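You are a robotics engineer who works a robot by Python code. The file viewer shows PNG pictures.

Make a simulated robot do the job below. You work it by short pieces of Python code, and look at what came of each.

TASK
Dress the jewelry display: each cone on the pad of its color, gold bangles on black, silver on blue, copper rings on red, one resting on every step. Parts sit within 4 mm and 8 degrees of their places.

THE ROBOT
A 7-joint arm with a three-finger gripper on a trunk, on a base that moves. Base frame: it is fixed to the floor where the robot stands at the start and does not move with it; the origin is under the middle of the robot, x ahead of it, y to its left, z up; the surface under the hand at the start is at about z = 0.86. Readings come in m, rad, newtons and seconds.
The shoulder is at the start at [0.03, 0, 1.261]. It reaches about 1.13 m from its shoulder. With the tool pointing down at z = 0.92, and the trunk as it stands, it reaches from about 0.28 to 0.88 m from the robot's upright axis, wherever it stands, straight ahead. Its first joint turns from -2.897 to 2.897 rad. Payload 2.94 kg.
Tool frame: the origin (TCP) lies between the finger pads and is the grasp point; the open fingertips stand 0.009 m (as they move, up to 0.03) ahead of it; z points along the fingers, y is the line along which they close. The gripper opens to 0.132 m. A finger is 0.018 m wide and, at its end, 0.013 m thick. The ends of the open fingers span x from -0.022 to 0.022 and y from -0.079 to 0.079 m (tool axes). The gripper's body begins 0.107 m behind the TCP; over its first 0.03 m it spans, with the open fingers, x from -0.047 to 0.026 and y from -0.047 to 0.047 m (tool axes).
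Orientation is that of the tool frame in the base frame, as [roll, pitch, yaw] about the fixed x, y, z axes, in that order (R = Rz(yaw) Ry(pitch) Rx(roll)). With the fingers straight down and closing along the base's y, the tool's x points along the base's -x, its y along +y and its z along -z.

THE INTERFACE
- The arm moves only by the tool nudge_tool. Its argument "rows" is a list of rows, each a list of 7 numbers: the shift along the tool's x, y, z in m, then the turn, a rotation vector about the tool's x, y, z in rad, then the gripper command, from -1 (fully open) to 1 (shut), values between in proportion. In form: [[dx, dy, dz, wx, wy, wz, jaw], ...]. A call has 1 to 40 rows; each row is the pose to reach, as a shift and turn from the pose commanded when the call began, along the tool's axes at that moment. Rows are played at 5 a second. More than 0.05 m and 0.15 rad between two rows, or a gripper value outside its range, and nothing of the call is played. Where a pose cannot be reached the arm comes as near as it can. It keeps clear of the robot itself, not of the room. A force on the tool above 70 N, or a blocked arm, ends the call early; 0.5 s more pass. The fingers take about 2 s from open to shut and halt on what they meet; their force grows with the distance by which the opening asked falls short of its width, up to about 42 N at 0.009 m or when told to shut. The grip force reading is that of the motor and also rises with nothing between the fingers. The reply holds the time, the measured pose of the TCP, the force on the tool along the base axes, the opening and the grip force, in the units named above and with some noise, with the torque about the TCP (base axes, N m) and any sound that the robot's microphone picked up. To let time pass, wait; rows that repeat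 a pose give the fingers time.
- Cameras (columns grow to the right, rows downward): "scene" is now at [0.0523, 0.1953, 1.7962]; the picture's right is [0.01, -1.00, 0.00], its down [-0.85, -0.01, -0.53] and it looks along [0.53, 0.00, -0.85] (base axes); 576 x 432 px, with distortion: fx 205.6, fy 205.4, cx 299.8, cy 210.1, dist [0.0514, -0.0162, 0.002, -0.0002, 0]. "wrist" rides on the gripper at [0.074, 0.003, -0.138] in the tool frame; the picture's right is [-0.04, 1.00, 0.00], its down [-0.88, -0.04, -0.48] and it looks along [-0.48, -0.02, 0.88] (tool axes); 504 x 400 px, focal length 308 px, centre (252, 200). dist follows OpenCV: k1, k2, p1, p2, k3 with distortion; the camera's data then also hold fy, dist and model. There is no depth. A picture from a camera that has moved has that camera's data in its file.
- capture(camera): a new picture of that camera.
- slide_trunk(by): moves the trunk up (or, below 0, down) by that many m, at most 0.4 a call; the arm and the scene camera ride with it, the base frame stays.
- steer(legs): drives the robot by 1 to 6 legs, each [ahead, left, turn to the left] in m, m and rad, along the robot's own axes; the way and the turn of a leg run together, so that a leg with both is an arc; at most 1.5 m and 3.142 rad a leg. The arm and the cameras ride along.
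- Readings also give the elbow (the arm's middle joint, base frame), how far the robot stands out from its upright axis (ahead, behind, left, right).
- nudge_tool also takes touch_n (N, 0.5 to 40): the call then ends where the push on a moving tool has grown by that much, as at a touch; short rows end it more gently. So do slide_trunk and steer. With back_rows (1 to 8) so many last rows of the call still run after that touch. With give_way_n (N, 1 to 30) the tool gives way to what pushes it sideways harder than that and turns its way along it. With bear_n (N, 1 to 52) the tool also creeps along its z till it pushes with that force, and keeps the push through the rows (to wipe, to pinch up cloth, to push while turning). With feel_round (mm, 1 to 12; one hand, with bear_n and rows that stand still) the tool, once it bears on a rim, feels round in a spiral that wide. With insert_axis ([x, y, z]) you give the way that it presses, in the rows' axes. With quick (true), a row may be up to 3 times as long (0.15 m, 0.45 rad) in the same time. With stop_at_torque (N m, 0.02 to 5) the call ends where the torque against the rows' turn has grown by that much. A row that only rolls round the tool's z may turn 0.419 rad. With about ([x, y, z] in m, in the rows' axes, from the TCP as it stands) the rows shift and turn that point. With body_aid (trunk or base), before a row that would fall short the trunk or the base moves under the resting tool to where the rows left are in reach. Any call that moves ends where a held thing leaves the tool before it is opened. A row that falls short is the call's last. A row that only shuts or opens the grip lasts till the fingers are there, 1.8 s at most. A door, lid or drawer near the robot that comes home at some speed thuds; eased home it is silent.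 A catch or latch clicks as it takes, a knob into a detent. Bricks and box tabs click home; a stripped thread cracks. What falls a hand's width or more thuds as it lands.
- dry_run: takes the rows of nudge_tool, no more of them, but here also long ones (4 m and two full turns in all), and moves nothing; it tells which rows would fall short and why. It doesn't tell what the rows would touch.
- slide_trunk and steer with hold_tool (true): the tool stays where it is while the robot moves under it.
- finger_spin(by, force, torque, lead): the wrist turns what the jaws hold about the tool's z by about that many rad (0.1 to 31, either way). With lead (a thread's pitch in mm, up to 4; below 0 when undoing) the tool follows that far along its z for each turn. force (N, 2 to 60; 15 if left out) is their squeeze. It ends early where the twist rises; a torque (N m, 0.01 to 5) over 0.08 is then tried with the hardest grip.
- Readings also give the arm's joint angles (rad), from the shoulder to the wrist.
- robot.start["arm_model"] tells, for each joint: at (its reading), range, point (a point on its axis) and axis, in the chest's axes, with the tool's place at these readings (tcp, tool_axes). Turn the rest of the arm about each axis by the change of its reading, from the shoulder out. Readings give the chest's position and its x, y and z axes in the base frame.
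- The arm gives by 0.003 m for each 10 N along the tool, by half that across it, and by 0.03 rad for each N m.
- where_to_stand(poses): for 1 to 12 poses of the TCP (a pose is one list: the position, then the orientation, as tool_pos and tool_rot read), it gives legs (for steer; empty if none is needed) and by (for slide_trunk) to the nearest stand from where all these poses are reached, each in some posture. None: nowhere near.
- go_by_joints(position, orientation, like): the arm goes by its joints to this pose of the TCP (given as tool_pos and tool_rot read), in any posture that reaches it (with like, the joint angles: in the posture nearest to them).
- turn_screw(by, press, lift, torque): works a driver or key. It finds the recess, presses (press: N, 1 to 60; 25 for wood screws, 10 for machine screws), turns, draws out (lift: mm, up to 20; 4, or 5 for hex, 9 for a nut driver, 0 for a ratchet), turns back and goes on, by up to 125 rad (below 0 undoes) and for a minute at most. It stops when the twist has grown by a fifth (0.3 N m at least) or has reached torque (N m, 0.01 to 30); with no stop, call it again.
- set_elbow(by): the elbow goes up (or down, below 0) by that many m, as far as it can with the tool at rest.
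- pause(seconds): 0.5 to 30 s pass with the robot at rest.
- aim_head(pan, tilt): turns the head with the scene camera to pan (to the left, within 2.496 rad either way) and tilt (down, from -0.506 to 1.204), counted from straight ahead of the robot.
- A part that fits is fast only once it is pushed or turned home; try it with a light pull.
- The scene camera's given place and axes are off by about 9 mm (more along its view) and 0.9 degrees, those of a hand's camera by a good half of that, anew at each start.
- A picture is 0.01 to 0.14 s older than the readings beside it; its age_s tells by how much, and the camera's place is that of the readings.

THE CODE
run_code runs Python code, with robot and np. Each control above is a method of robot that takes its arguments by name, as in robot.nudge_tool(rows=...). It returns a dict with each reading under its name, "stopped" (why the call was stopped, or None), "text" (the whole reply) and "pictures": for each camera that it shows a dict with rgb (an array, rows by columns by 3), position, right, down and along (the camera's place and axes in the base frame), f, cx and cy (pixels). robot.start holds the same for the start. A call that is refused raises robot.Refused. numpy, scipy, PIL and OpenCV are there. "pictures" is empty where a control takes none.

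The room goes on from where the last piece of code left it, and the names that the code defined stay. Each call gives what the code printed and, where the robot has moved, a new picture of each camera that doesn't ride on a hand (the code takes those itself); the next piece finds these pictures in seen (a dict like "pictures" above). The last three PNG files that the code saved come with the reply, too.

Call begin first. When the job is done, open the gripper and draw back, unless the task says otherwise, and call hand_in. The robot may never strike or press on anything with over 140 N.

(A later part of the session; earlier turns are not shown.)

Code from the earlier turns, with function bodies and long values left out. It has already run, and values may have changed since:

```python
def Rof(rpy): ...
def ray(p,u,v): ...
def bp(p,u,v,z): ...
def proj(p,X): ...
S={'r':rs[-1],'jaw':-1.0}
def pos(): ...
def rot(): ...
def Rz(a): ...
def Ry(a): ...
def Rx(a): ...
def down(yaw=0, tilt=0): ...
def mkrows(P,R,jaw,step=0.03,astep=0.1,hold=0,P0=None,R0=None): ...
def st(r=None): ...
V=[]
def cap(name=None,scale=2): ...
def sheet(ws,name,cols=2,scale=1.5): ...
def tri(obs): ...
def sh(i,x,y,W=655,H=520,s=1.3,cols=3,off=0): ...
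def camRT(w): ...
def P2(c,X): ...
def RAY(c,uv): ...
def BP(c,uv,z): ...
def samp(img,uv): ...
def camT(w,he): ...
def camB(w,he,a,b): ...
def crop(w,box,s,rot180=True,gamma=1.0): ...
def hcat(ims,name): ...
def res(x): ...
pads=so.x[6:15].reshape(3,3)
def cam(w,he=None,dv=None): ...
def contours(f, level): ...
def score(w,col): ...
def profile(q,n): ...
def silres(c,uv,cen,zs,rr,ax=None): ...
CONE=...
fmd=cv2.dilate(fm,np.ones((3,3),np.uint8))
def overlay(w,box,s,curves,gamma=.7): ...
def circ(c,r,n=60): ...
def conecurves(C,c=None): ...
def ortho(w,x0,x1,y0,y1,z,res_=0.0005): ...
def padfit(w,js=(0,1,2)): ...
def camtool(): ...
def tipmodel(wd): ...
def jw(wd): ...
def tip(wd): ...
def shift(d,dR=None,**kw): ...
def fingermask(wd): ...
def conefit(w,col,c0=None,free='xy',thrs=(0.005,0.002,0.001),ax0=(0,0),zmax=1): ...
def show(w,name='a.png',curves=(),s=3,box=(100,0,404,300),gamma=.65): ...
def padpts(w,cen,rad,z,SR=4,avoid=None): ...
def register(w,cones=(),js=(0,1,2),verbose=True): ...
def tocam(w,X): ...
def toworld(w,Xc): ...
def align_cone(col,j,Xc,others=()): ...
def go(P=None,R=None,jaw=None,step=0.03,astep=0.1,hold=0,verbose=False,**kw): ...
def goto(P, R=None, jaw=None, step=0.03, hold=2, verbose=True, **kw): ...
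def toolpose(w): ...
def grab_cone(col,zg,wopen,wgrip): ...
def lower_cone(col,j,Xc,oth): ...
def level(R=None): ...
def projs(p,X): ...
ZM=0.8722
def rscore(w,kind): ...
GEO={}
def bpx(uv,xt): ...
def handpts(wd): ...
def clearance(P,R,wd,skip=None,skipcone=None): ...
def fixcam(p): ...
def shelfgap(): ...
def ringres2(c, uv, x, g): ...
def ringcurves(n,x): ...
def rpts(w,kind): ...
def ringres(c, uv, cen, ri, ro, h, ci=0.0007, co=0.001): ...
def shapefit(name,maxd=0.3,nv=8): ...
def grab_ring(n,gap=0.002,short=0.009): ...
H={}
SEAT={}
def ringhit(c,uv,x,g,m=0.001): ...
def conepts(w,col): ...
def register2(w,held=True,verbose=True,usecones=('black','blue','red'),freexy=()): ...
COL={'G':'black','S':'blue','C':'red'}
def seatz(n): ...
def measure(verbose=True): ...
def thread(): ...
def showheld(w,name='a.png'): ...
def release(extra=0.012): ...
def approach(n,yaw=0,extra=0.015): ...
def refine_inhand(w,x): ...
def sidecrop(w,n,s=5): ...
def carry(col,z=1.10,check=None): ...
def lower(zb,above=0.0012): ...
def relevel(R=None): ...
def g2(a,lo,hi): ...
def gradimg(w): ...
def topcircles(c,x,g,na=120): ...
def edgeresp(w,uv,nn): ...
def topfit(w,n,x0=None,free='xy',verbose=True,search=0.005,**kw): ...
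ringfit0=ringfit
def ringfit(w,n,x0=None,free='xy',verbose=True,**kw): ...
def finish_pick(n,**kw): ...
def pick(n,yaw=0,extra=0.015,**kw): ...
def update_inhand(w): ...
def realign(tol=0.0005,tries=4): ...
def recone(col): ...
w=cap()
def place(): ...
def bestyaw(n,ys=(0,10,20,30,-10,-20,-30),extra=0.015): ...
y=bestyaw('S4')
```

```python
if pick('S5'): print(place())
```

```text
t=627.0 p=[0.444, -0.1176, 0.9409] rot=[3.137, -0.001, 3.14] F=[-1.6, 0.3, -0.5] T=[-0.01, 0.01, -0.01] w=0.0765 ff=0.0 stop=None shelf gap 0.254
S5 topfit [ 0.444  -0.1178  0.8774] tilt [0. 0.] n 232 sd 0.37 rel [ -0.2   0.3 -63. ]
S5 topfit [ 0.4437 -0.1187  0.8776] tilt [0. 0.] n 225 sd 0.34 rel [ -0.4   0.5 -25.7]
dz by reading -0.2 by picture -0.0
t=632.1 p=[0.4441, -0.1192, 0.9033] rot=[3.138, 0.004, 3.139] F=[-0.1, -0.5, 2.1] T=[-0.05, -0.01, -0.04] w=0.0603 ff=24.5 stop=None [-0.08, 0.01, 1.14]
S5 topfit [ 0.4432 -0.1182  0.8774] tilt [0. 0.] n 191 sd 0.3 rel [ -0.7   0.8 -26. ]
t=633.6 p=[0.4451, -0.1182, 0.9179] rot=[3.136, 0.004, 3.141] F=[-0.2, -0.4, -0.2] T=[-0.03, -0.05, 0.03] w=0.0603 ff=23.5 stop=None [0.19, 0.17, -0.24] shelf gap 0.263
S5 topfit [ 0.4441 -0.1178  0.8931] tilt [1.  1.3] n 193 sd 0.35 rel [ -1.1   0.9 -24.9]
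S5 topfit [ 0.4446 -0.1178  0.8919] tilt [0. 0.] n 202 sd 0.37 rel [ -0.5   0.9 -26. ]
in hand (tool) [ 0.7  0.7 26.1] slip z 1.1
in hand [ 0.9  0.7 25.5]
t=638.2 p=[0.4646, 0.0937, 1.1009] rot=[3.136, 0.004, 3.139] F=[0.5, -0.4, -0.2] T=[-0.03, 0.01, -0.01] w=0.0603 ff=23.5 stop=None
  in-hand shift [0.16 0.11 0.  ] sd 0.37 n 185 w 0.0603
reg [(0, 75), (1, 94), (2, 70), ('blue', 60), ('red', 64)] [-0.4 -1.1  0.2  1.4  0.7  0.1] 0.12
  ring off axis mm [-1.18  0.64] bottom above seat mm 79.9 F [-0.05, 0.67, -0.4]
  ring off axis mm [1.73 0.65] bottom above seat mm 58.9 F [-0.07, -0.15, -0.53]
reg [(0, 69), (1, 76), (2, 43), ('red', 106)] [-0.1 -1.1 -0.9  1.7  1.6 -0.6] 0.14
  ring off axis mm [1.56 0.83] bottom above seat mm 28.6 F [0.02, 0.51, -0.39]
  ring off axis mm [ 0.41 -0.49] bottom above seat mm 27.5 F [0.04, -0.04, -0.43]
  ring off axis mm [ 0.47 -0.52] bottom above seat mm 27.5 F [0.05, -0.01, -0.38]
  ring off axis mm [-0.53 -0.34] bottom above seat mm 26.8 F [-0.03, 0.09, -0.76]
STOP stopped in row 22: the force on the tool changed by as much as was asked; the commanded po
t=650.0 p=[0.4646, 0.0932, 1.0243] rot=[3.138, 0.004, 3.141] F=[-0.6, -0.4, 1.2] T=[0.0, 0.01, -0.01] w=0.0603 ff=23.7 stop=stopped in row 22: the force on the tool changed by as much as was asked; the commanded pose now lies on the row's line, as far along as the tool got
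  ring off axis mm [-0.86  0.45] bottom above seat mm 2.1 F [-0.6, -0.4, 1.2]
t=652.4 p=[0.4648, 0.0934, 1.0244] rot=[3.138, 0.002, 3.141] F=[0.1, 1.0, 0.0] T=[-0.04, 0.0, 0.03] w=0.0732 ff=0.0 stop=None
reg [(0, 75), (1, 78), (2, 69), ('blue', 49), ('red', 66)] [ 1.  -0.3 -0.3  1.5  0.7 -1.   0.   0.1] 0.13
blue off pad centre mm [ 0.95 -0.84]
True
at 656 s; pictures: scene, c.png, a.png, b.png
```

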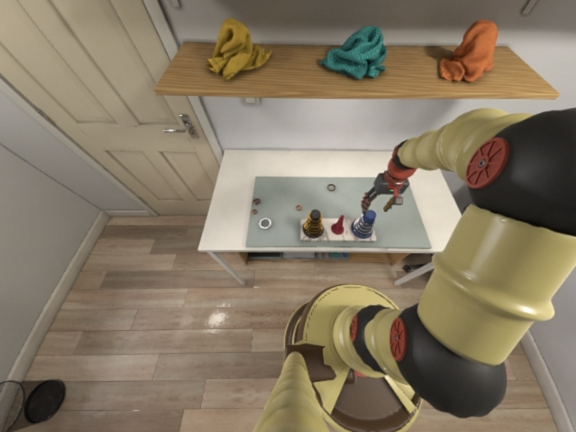

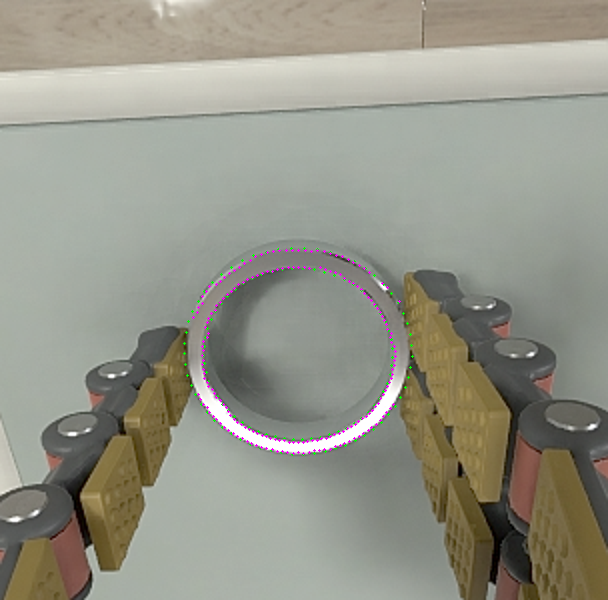

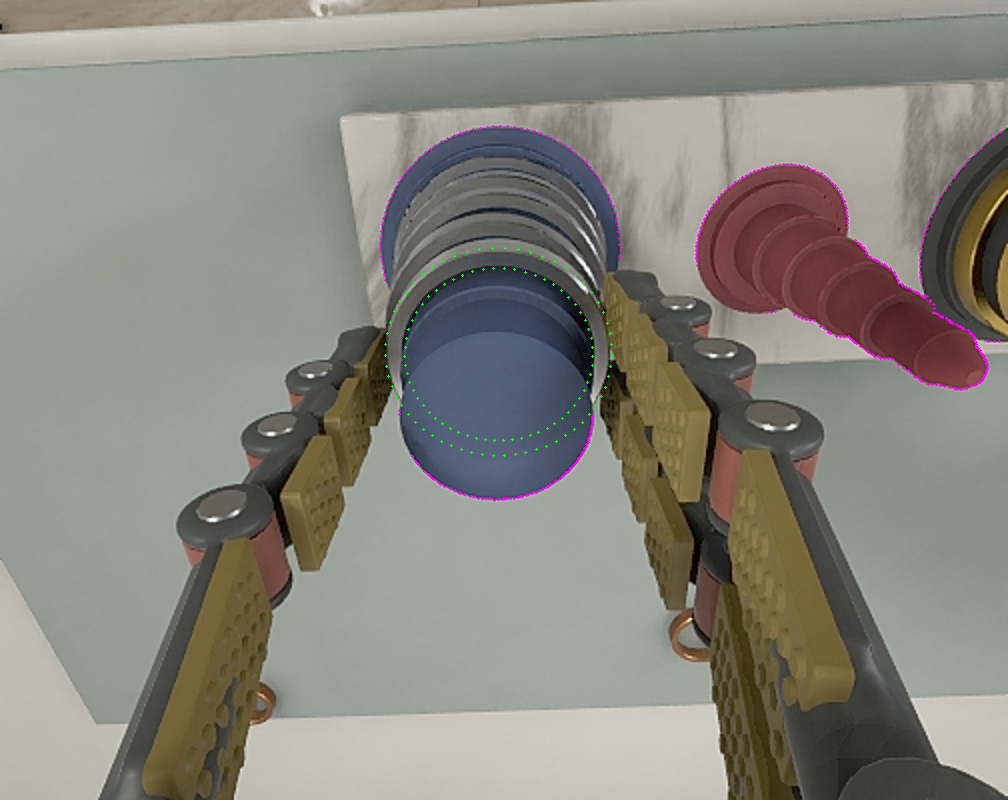

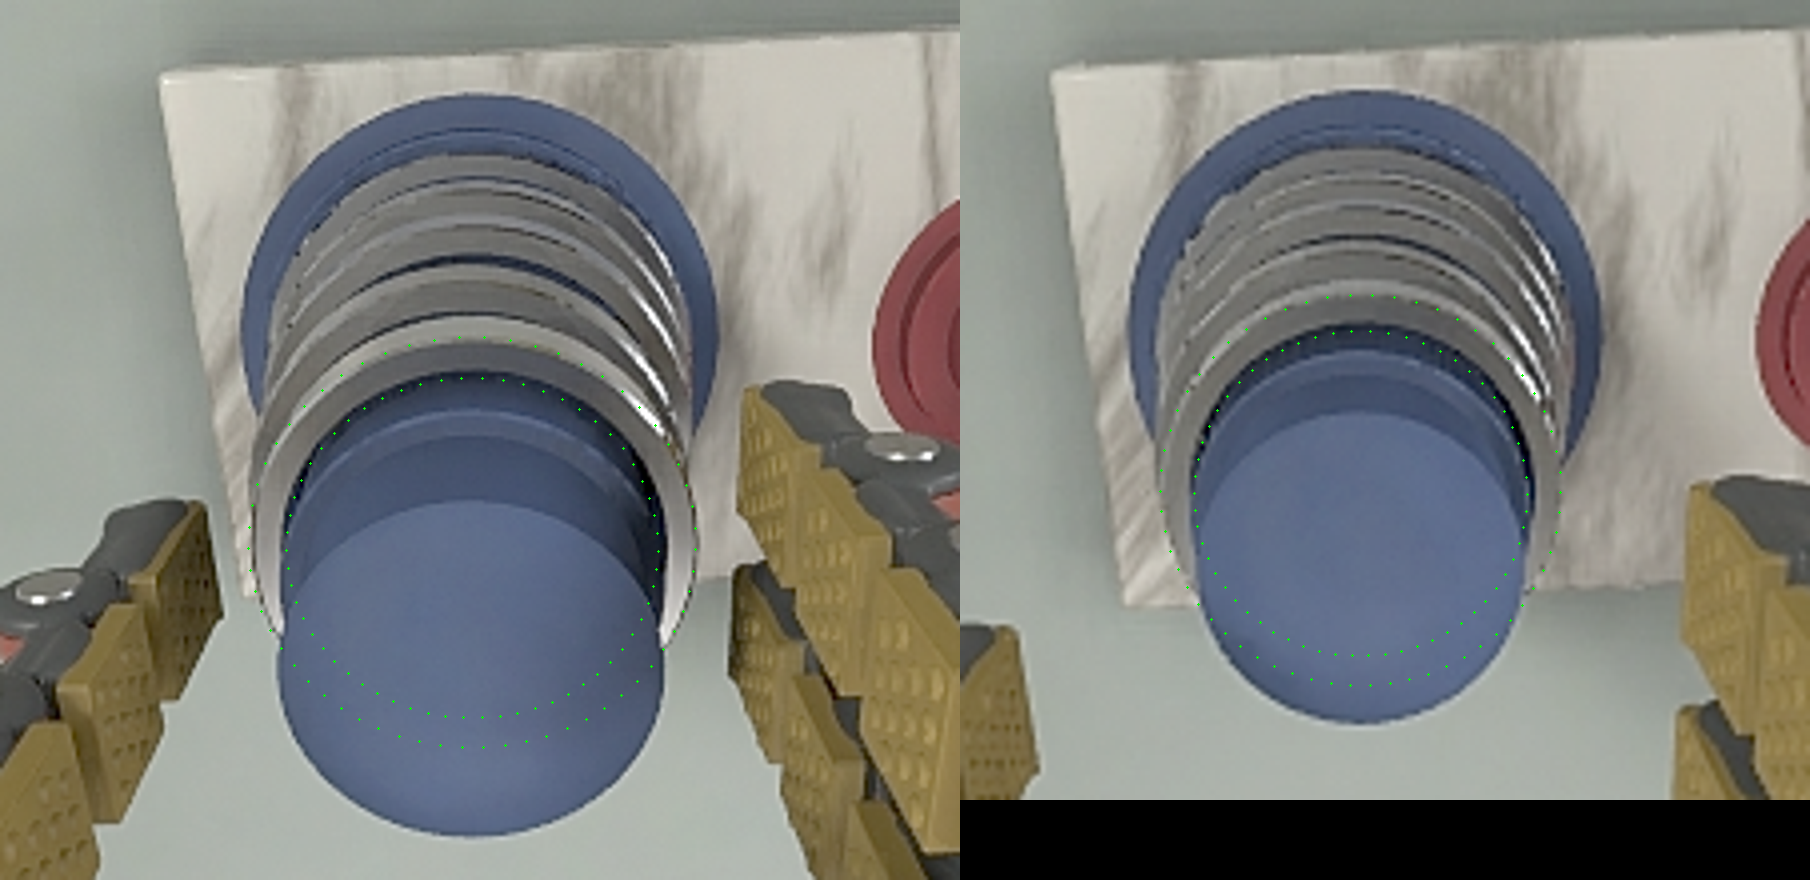

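```python
if pick('S6',bestyaw('S6')): print(place())
```

```text
[(0, 36, 'C5'), (10, 44, 'C5'), (20, 50, 'C5'), (30, 57, 'C5'), (-10, 26, 'C5'), (-20, 19, 'C5'), (-30, 16, 'C5')]
t=664.2 p=[0.497, 0.5587, 0.9375] rot=[3.141, 0.005, 3.14] F=[0.6, 0.0, -0.7] T=[-0.03, -0.02, 0.02] w=0.0704 ff=0.0 stop=None shelf gap 0.212
S6 topfit [0.4963 0.556  0.8774] tilt [0. 0.] n 236 sd 0.32 rel [ -0.6  -2.6 -60.5]
S6 topfit [0.4964 0.5552 0.8778] tilt [0. 0.] n 237 sd 0.33 rel [ -0.1  -1.  -27.6]
dz by reading -2.1 by picture -1.6
t=669.8 p=[0.496, 0.5552, 0.9057] rot=[-3.14, 0.001, 3.14] F=[-1.1, 0.1, 2.8] T=[0.01, -0.01, 0.04] w=0.0543 ff=28.4 stop=None [-0.16, -0.12, 1.21]
S6 topfit [0.4965 0.5556 0.8774] tilt [0. 0.] n 206 sd 0.32 rel [  0.3   0.3 -27.8]
t=671.3 p=[0.4964, 0.556, 0.9186] rot=[-3.14, 0.001, 3.14] F=[0.1, 0.5, -1.3] T=[-0.01, 0.06, -0.01] w=0.0543 ff=27.6 stop=None [0.08, 0.0, -0.07] shelf gap 0.22
S6 topfit [0.4951 0.5563 0.8941] tilt [-0.2  1.9] n 185 sd 0.31 rel [ -1.2   0.3 -24.5]
S6 topfit [0.4966 0.5563 0.8909] tilt [0. 0.] n 191 sd 0.39 rel [  0.3   0.4 -27.8]
in hand (tool) [-0.2  0.4 27.8] slip z 3.2
CHECK the grasp
at 671 s; pictures: scene, c.png
```

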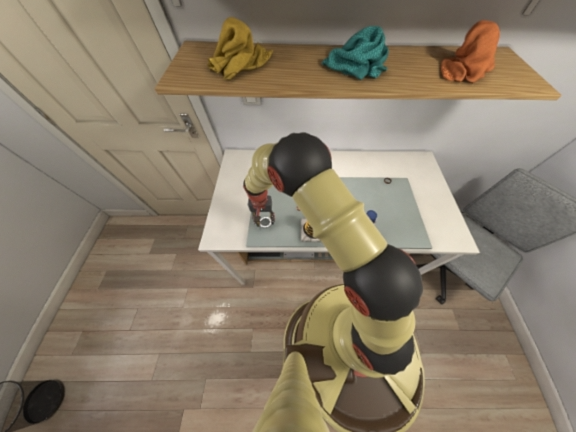

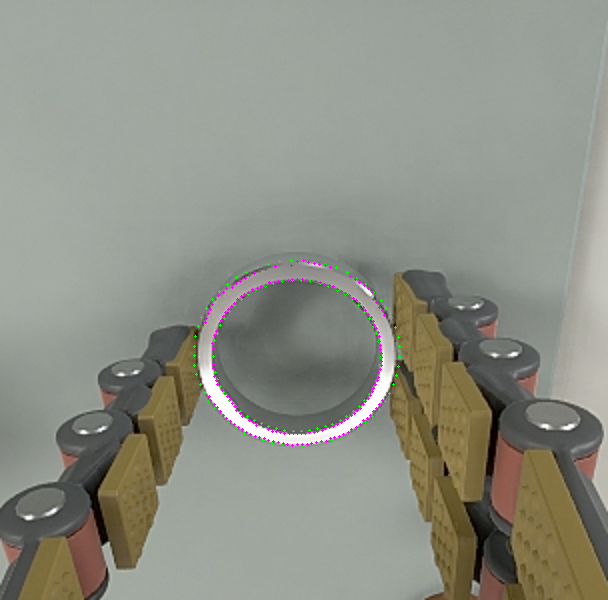

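```python
w=V[-1]; X=toworld(w,H['Xc']); refine_inhand(w,np.r_[X[:2],X[2]+0.0026,0,0])
print(place())
```

```text
in hand [ 0.3  0.4 26.5]
t=677.8 p=[0.4648, 0.0938, 1.0973] rot=[-3.138, 0.001, 3.14] F=[0.4, 0.4, -0.3] T=[-0.02, -0.02, 0.01] w=0.0534 ff=25.2 stop=None
  in-hand shift [ 0.07 -0.11  0.  ] sd 0.36 n 188 w 0.0534
reg [(0, 75), (1, 93), (2, 68), ('blue', 49), ('red', 66)] [ 1.4 -1.4  0.3  3.2  0.6  0.9] 0.12
  ring off axis mm [2.17 0.44] bottom above seat mm 53.2 F [-0.07, -0.3, -0.24]
  ring off axis mm [-0.11 -0.04] bottom above seat mm 37.4 F [-0.11, -0.3, -0.61]
STOP stopped in row 32: the force on the tool changed by as much as was asked; the commanded po
t=685.8 p=[0.4636, 0.0947, 1.0468] rot=[-3.141, 0.001, 3.14] F=[0.3, -1.5, 1.1] T=[0.03, 0.05, 0.03] w=0.0534 ff=24.6 stop=stopped in row 32: the force on the tool changed by as much as was asked; the commanded pose now lies on the row's line, as far along as the tool got
  ring off axis mm [0.04 1.05] bottom above seat mm 2.0 F [-0.03, -0.21, 0.84]
t=688.3 p=[0.4635, 0.0944, 1.046] rot=[-3.14, -0.001, 3.14] F=[0.6, -0.9, -0.6] T=[0.01, 0.0, 0.02] w=0.0679 ff=0.1 stop=None
reg [(0, 75), (1, 83), (2, 70), ('red', 63)] [-0.1 -1.7 -0.2  2.6  0.5  0.   0.   0. ] 0.13
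blue off pad centre mm [ 0.95 -0.84]
True
at 691 s; pictures: scene, a.png, b.png
```

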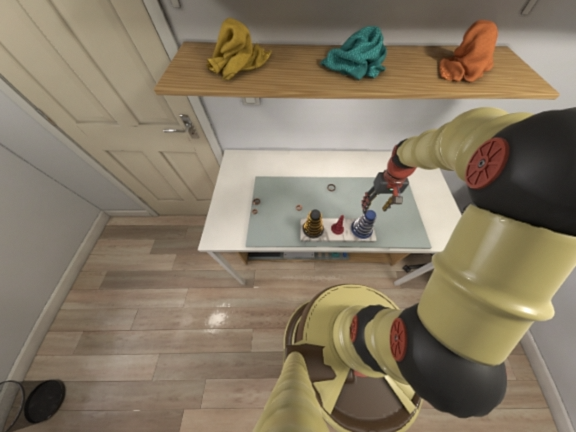

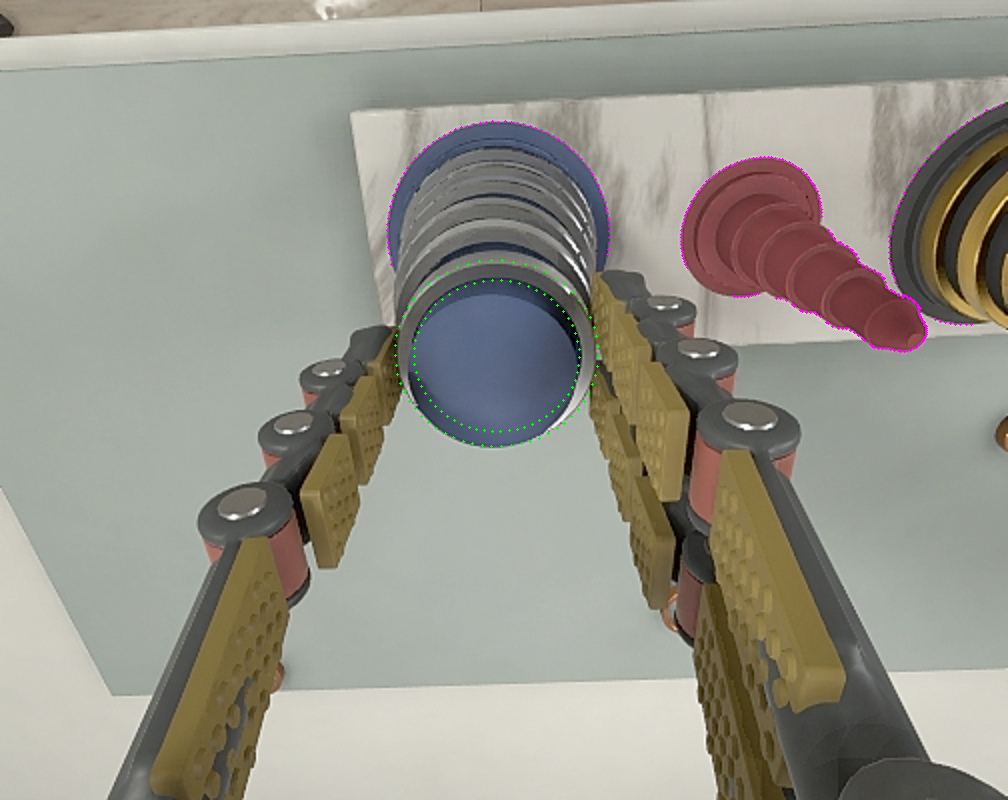

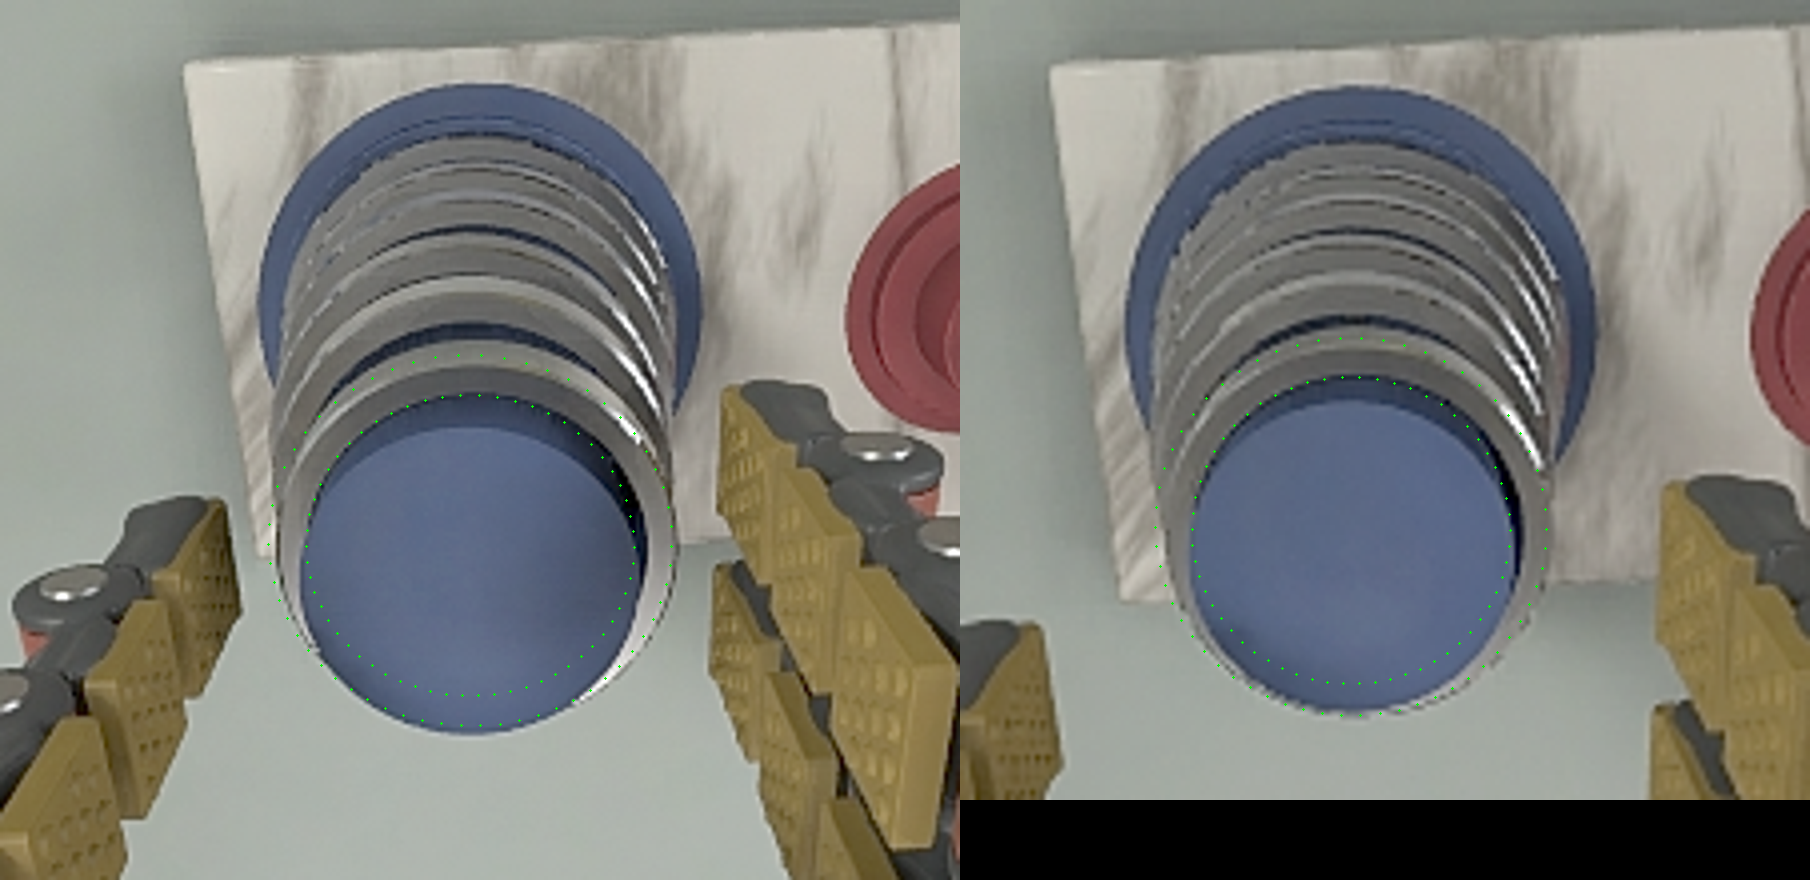

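```python
print(clearance([*CONE['red']['c'][:2],0.945],down(0),0.058,None,'red'))
approach('C1')
w=cap(); x=ringfit(w,'C1'); ringfit(w,'C1',x,'all'); i1=show(w,None,box=(200,100,300,200),s=8,curves=ringcurves('C1',x))
x2=topfit(w,'C1'); i2=show(w,None,box=(200,100,300,200),s=8); hcat([i1,i2],'a.png')
shapefit('C1',0.4,6)
```

```text
(19, 'board')
t=696.6 p=[0.7218, 0.214, 0.937] rot=[-3.141, -0.003, 3.14] F=[-0.7, 0.8, -0.1] T=[0.01, -0.04, 0.02] w=0.0599 ff=0.1 stop=None shelf gap 0.054
C1 fit [0.7231 0.2148 0.8763] tilt [0. 0.] n 471 sd 0.38 rel [  1.5   0.5 -60.3]
C1 fit [0.7233 0.2148 0.8757] tilt [-0.9 -0.8] n 478 sd 0.38 rel [  1.7   0.5 -60.8]
C1 topfit [0.7228 0.2148 0.8763] tilt [0. 0.] n 236 sd 0.37 rel [  1.2   0.5 -60.3]
C1 6 [0.7238 0.2146] [18.65 22.46  8.72  0.23  0.56] 0.29
at 697 s; pictures: scene, a.png
```

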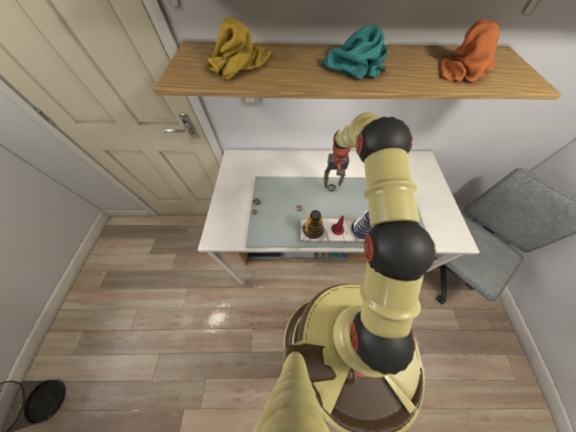

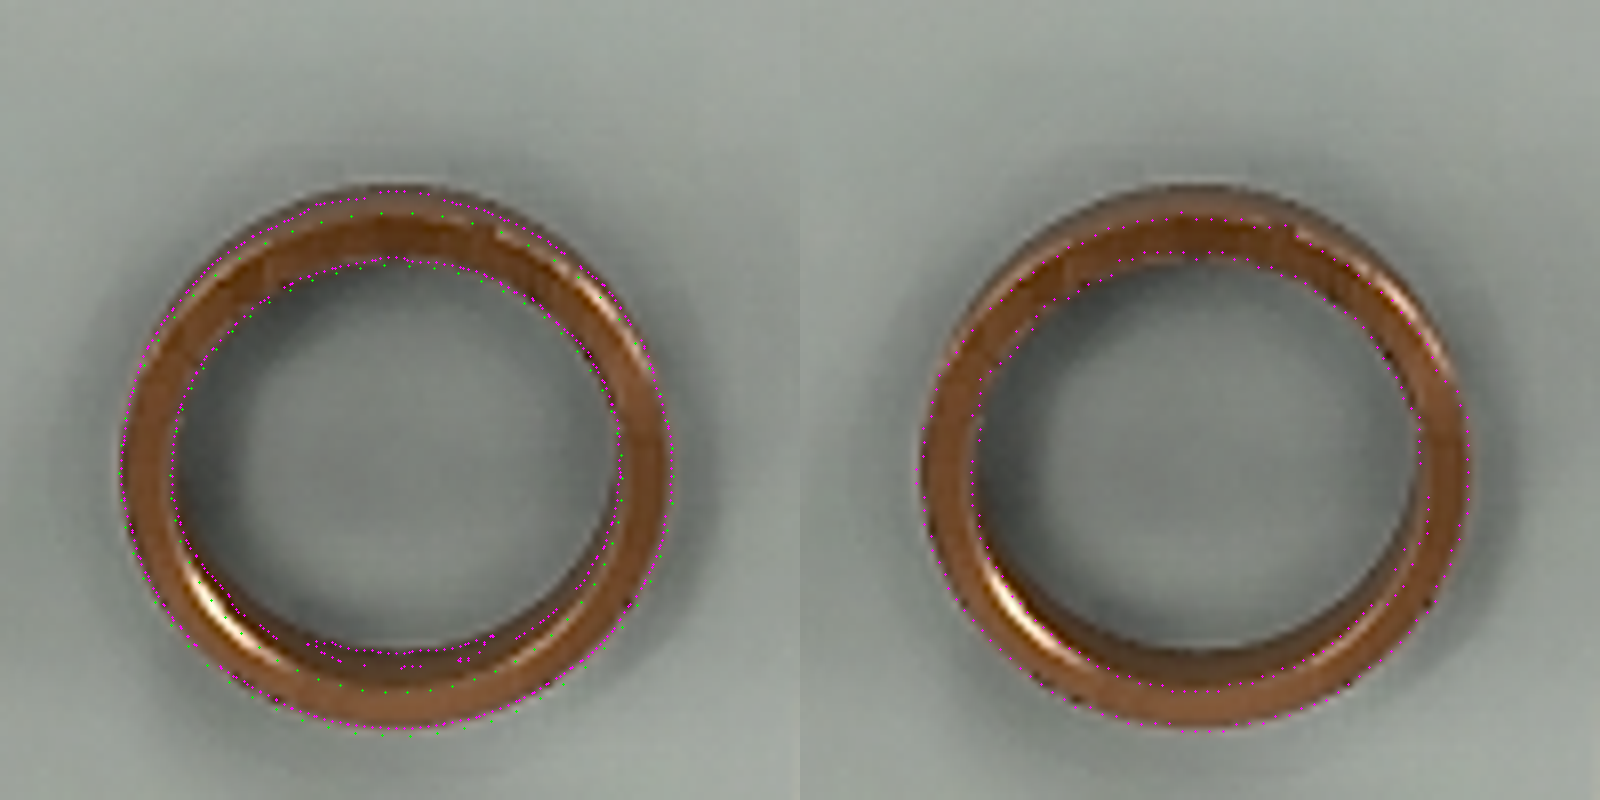

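```python
rpts0=rpts
def rpts(w,kind):
    if kind!='C': return rpts0(w,kind)
    if 'p3C' not in w:
        if 'fm' not in w: w['fm']=fingermask(w['gw']) if w['gw']<0.125 else fmd
        I=w['rgb'].astype(float); s=(I[...,0]-0.5*I[...,1]-0.5*I[...,2])/(I.sum(2)*2/3+20)
        uv=contours(s,0.055); uv=uv[w['fm'][uv[:,1].astype(int),uv[:,0].astype(int)]==0]; w['p3C']=uv[RAY(cam(w),uv)[:,2]<-0.3]
    return w['p3C']
shapefit('C1',0.4,6); shapefit('C4',0.36,6)
for k in range(5): GEO[f'C{k+1}'].update(ri=0.0183-0.0025*k,ro=0.0226-0.0025*k,h=0.0085)
x=ringfit(w,'C1'); ringfit(w,'C1',x,'all'); show(w,box=(200,100,300,200),s=8,curves=ringcurves('C1',x))
print(finish_pick('C1',gap=0.0015,short=0.010))
```

```text
C1 6 [0.7241 0.2145] [17.89 22.93  7.91  0.23  0.22] 0.12
C4 6 [0.591  0.3924] [ 9.65 15.17  8.28  0.95  0.11] 0.16
C1 fit [0.7228 0.2148 0.8764] tilt [0. 0.] n 482 sd 0.45 rel [  1.2   0.5 -60.1]
C1 fit [0.7215 0.2149 0.8806] tilt [-0.7  5.2] n 482 sd 0.29 rel [ -0.1   0.7 -55.9]
C1 fit [0.7228 0.2148 0.8764] tilt [0. 0.] n 482 sd 0.44 rel [  1.2   0.5 -60.1]
C1 fit [0.722  0.2141 0.8777] tilt [0. 0.] n 568 sd 0.44 rel [ -1.9  -0.4 -24.7]
dz by reading 1.0 by picture 2.3
t=702.2 p=[0.7227, 0.2149, 0.9043] rot=[-3.137, 0.001, 3.139] F=[-1.4, 0.1, 1.0] T=[-0.03, 0.01, 0.03] w=0.043 ff=31.1 stop=None [-0.12, -0.29, 0.02]
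C1 fit [0.724  0.2154 0.8764] tilt [0. 0.] n 442 sd 0.42 rel [  1.4   0.6 -27.6]
t=703.7 p=[0.7231, 0.2153, 0.9168] rot=[-3.137, 0.001, 3.139] F=[0.5, 0.3, -1.0] T=[0.03, 0.0, -0.03] w=0.043 ff=31.7 stop=None [-0.25, 0.24, -0.37] shelf gap 0.066
C1 fit [0.7234 0.2161 0.8916] tilt [0.  3.4] n 450 sd 0.25 rel [  0.4   0.7 -25.1]
C1 fit [0.7243 0.216  0.889 ] tilt [0. 0.] n 450 sd 0.33 rel [  1.3   0.6 -27.6]
in hand (tool) [-1.3  0.7 27.6] slip z 2.5
in hand [-0.7  0.8 26.3]
True
at 704 s; pictures: scene, a.png, c.png
```

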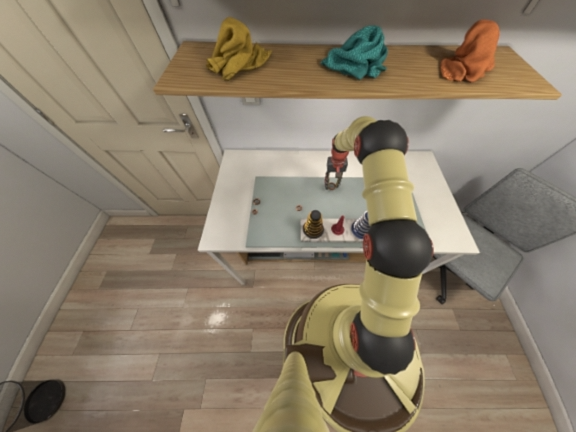

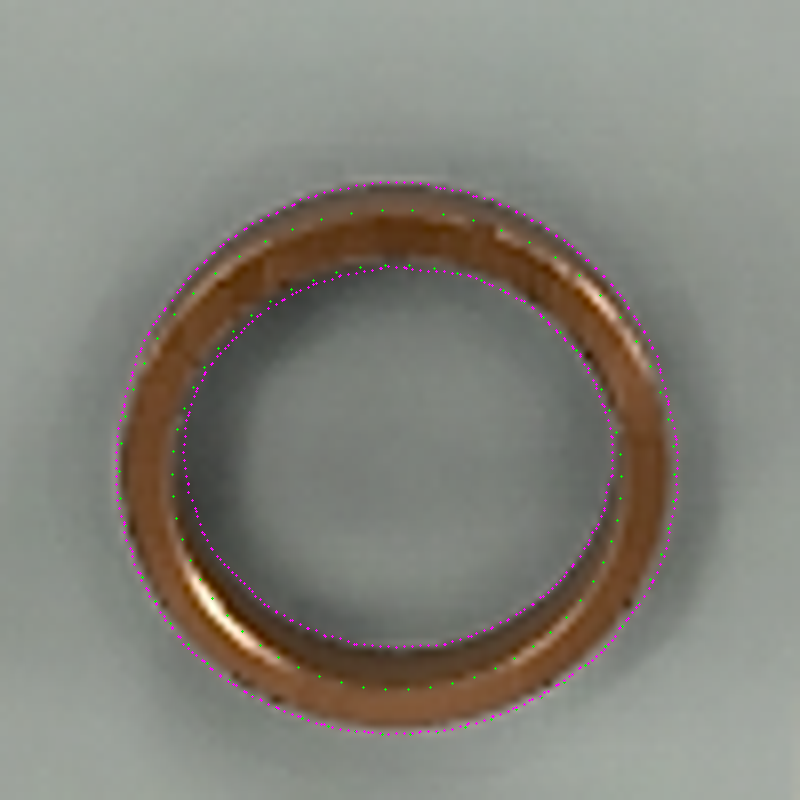

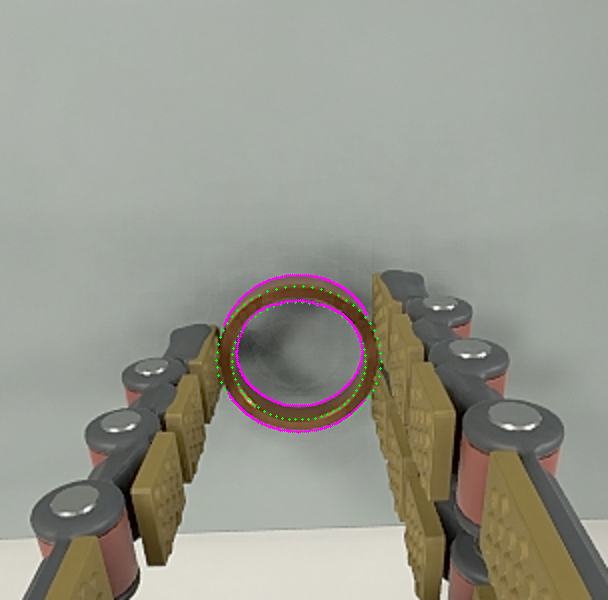

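```python
for k in range(5): GEO[f'C{k+1}'].update(ri=0.0185-0.0025*k,ro=0.0225-0.0025*k,h=0.008)
def ringfit(w,n,x0=None,free='xy',verbose=True,**kw):
    if n[0]=='S':
        x=topfit(w,n,x0,free,verbose,search=0.005 if x0 is None else 0.003); w['sd']*=0.8; return x
    g=GEO[n]; keep=dict(g)
    if n[0]=='C': g.update(ri=g['ri']-0.00065,ro=g['ro']+0.0005,h=0.0082)
    try: return ringfit0(w,n,x0,free,verbose=verbose,**kw)
    finally: g.update(keep)
w=V[-1]; X=toworld(w,H['Xc']); x=ringfit(w,'C1',X,'all'); x=ringfit(w,'C1',X,'xyz')
X[2]=0.5*(x[2]+toolpose(w)[1][2]-0.0278); x=ringfit(w,'C1',X); topfit(w,'C1',X,search=0.002); H['Xc']=tocam(w,x[:3]); H['top0']=tocam(w,topfit(w,'C1',X,search=0.002,verbose=False)[:3])
carry('red')
w=cap(); register2(w,freexy=('red',)); X=toworld(w,H['Xc']); x=topfit(w,'C1',X,search=0.002); print('moved in hand',((tocam(w,x[:3])-H['top0'])*1000).round(2))
show(w,'b.png',box=(190,70,310,240),s=6,curves=ringcurves('C1',np.r_[X,0,0]))
w,e,zb,ok=thread(); showheld(w); print(st(),ok)
```

```text
C1 fit [0.7244 0.216  0.8891] tilt [-0.4  0.3] n 450 sd 0.16 rel [  1.3   0.7 -27.5]
C1 fit [0.7244 0.216  0.8889] tilt [0. 0.] n 450 sd 0.17 rel [  1.4   0.6 -27.7]
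C1 fit [0.7245 0.216  0.8889] tilt [0. 0.] n 450 sd 0.17 rel [  1.4   0.6 -27.8]
C1 topfit [0.7245 0.2159 0.8889] tilt [0. 0.] n 192 sd 0.34 rel [  1.5   0.6 -27.8]
t=709.3 p=[0.4649, 0.2086, 1.0974] rot=[-3.137, 0.001, 3.139] F=[-0.5, -0.6, -0.8] T=[-0.02, 0.0, 0.02] w=0.043 ff=30.5 stop=None
reg [(0, 75), (1, 98), (2, 58), ('black', 38), ('blue', 40)] [ 0.4  0.1  0.1 -0.3  0.5  0.3  0.   0. ] 0.12
C1 topfit [0.4666 0.2092 1.0697] tilt [0. 0.] n 182 sd 0.31 rel [  1.6   0.7 -27.8]
moved in hand [0.16 0.05 0.02]
reg [(0, 75), (1, 98), (2, 58), ('black', 38), ('blue', 40)] [ 0.4  0.1  0.1 -0.2  0.4  0.3] 0.12
  ring off axis mm [3.13 1.2 ] bottom above seat mm 163.5 F [-0.38, -0.11, -0.45]
  ring off axis mm [-0.24 -0.22] bottom above seat mm 125.2 F [-0.14, -0.16, 0.01]
reg [(0, 48), (1, 49), (2, 47), ('red', 103)] [-0.3 -0.4 -0.5  1.9 -0.2  0.3] 0.11
  ring off axis mm [ 0.57 -0.7 ] bottom above seat mm 27.8 F [0.11, 0.12, -0.75]
  ring off axis mm [-0.15  0.11] bottom above seat mm 27.1 F [0.35, -0.09, -0.09]
t=717.0 p=[0.4634, 0.2081, 0.9608] rot=[-3.137, 0.001, 3.139] F=[0.2, 0.0, -0.4] T=[-0.01, 0.03, 0.0] w=0.043 ff=30.8 stop=None True
at 717 s; pictures: scene, b.png, a.png
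```

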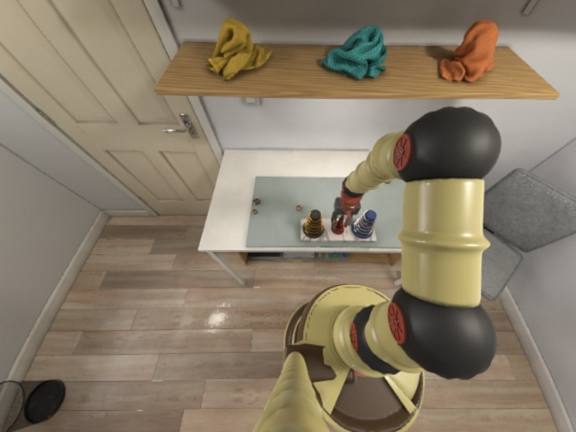

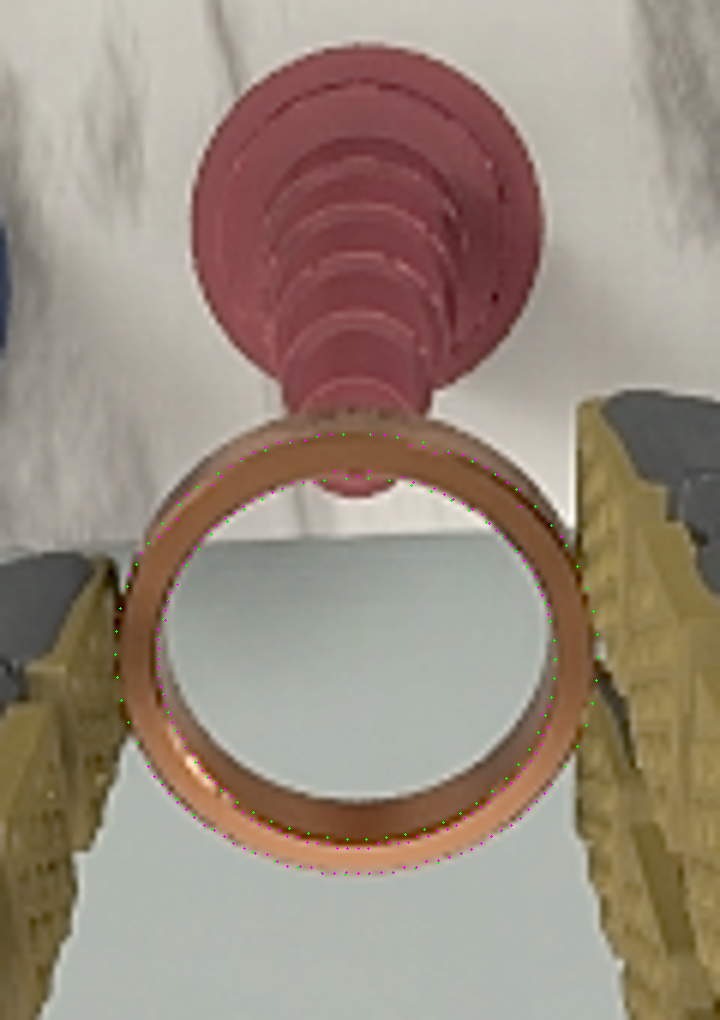

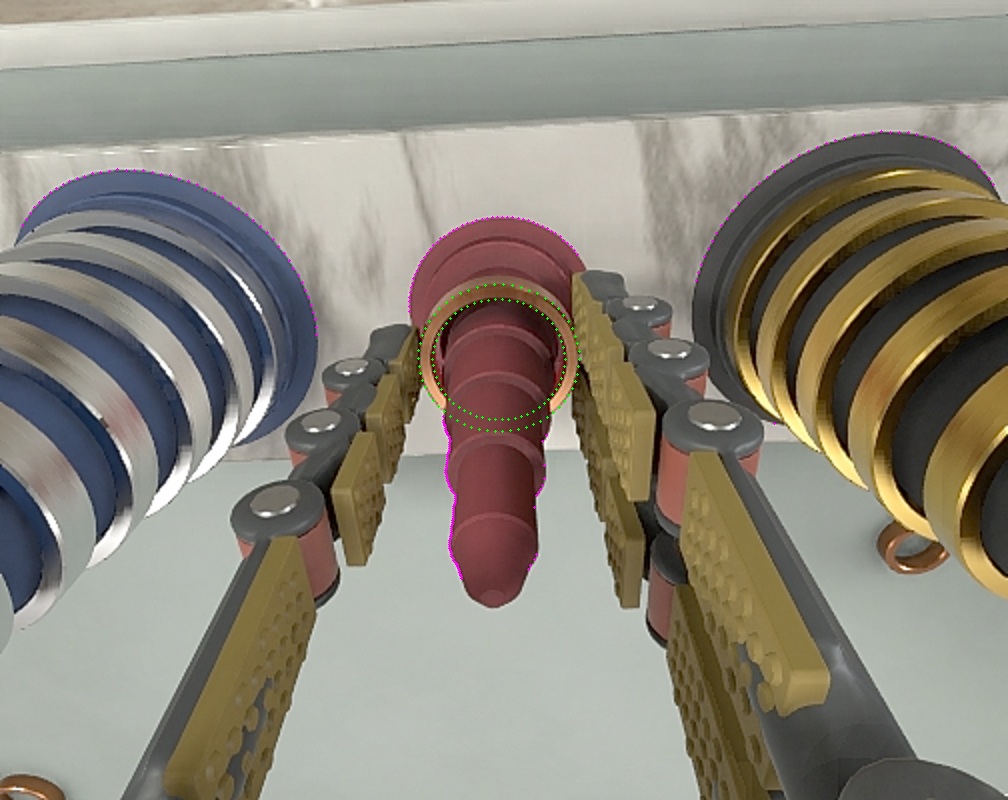

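```python
def seat_and_release(zb):
    n=H['n']
    for attempt in range(3):
        w,e,zb,ok=lower(zb)
        if ok: release(); recone(COL[n[0]]); return True
        if attempt==2: break
        if zb>seatz(n)+0.020:
            print('caught on the rim, retry'); shift([0,0,0.005],step=0.002,hold=2); w,e,zb=realign()
        else:
            print('rubs, trim'); shift([*(np.clip(e*0.8,-0.0007,0.0007)),0.001],hold=3); w,e,zb=measure(False)
    print('CHECK lowering'); return False
print(seat_and_release(zb))
```

```text
t=722.0 p=[0.4618, 0.2076, 0.9374] rot=[-3.137, 0.001, 3.139] F=[-0.3, -0.1, -0.6] T=[0.01, 0.03, 0.02] w=0.043 ff=31.2 stop=None
  ring off axis mm [0.16 0.16] bottom above seat mm 3.1 F [-0.18, 0.02, -0.18]
t=724.4 p=[0.4619, 0.208, 0.937] rot=[-3.136, 0.0, 3.141] F=[0.3, -0.2, 0.3] T=[0.0, -0.02, -0.01] w=0.0572 ff=0.1 stop=None
reg [(0, 70), (1, 97), (2, 56), ('black', 38), ('blue', 40), ('red', 28)] [ 0.1  0.2  0.5 -0.4  0.8 -1.1  0.   0.4] 0.12
red off pad centre mm [ 0.23 -0.55]
True
at 732 s; pictures: scene, a.png, b.png
```

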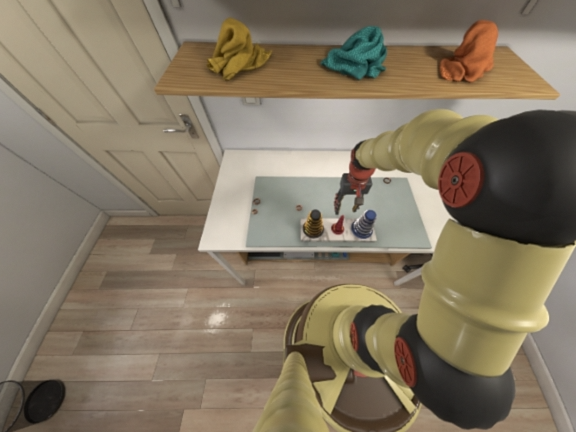

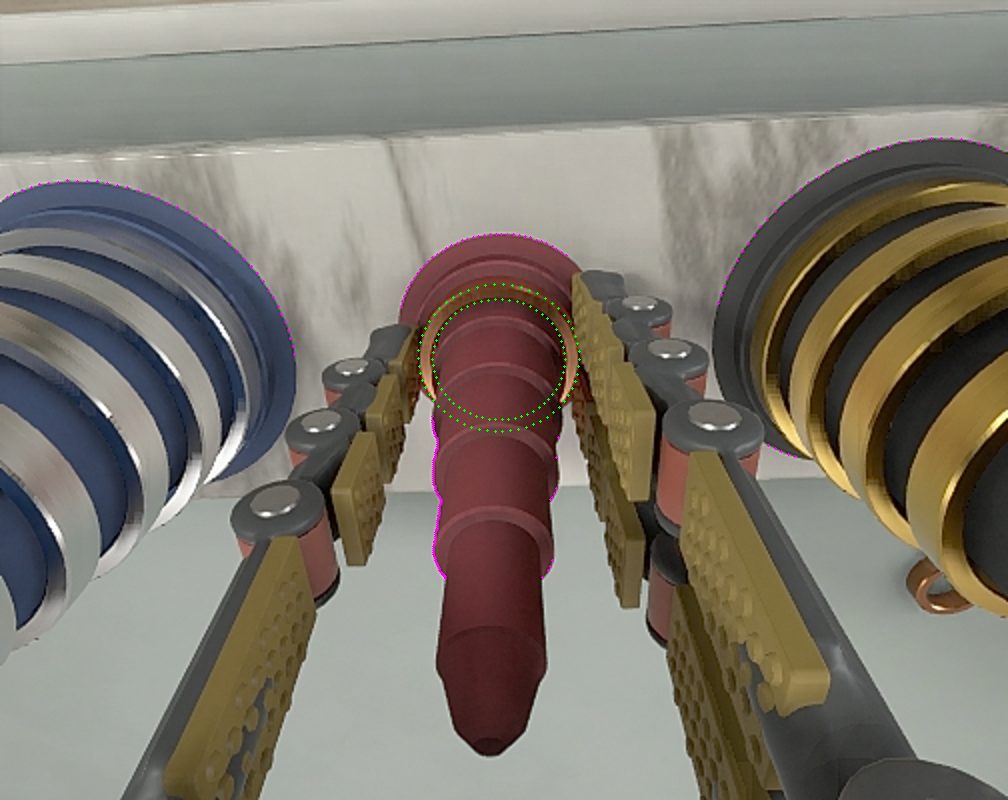

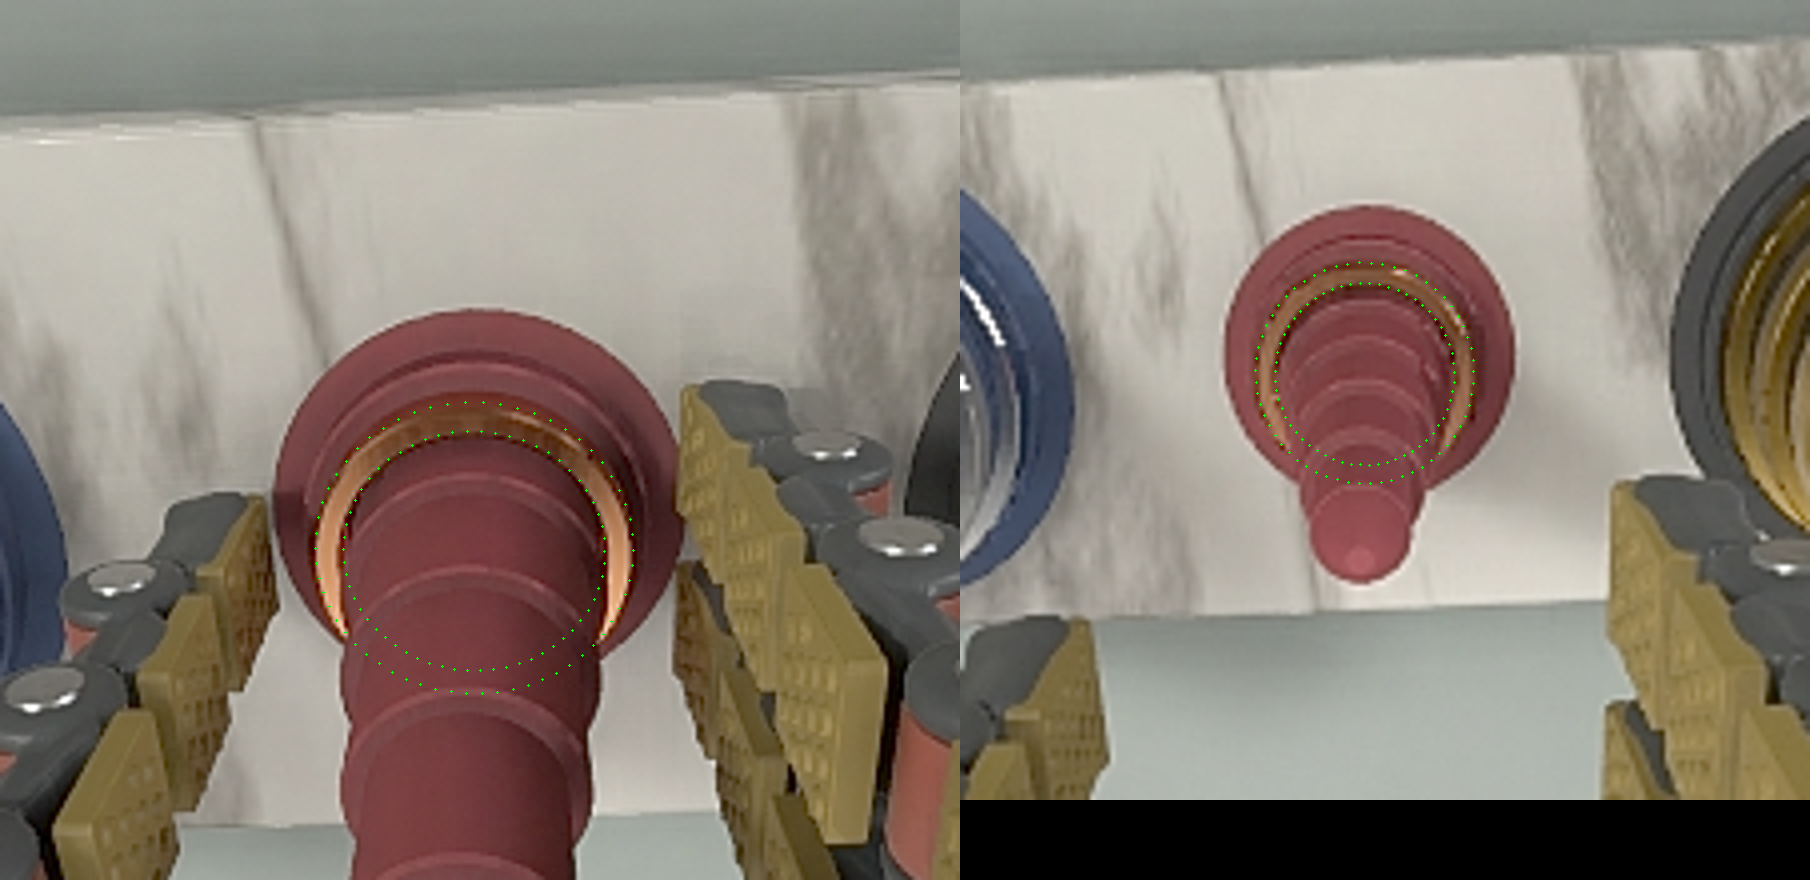

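```python
g=GEO['C2']; x_,y_=g['xy']
goto([0.60,y_,1.095],down(0),jaw=jw(2*g['ro']+0.015),hold=0,verbose=False)
goto([0.62,y_,0.95],hold=0,verbose=False,step=0.025)
goto([0.72,y_,0.925],hold=1,step=0.02); print(shelfgap())
print(robot.dry_run(rows=mkrows(S['cp']+[x_-0.72,0,-0.02],S['cR'],S['jaw']))['text'])
if shelfgap()>0.045:
    goto([x_,y_,0.925],hold=2,step=0.01,touch_n=5); relevel(); print(shelfgap())
    w=cap(); x=ringfit(w,'C2'); show(w,box=(180,90,320,230),s=6,curves=ringcurves('C2',x))
```

```text
t=739.7 p=[0.7217, -0.1054, 0.9254] rot=[3.138, 0.005, 3.14] F=[0.5, -0.1, 0.0] T=[0.0, -0.01, 0.0] w=0.0554 ff=0.1 stop=None err [ 1.7 -4.9  0.4] [ 0.21 -0.29 -0.09]
0.071
every row is in reach
t=742.7 p=[0.7735, -0.0993, 0.9245] rot=[3.138, 0.004, 3.14] F=[-0.3, 0.4, 0.0] T=[-0.04, -0.04, -0.01] w=0.0554 ff=0.0 stop=None err [-1.   1.2 -0.5] [ 0.21 -0.23 -0.09]
0.057
C2 fit [ 0.776  -0.0998  0.8763] tilt [0. 0.] n 438 sd 0.24 rel [  2.8  -0.6 -48.3]
at 743 s; pictures: scene, a.png
```

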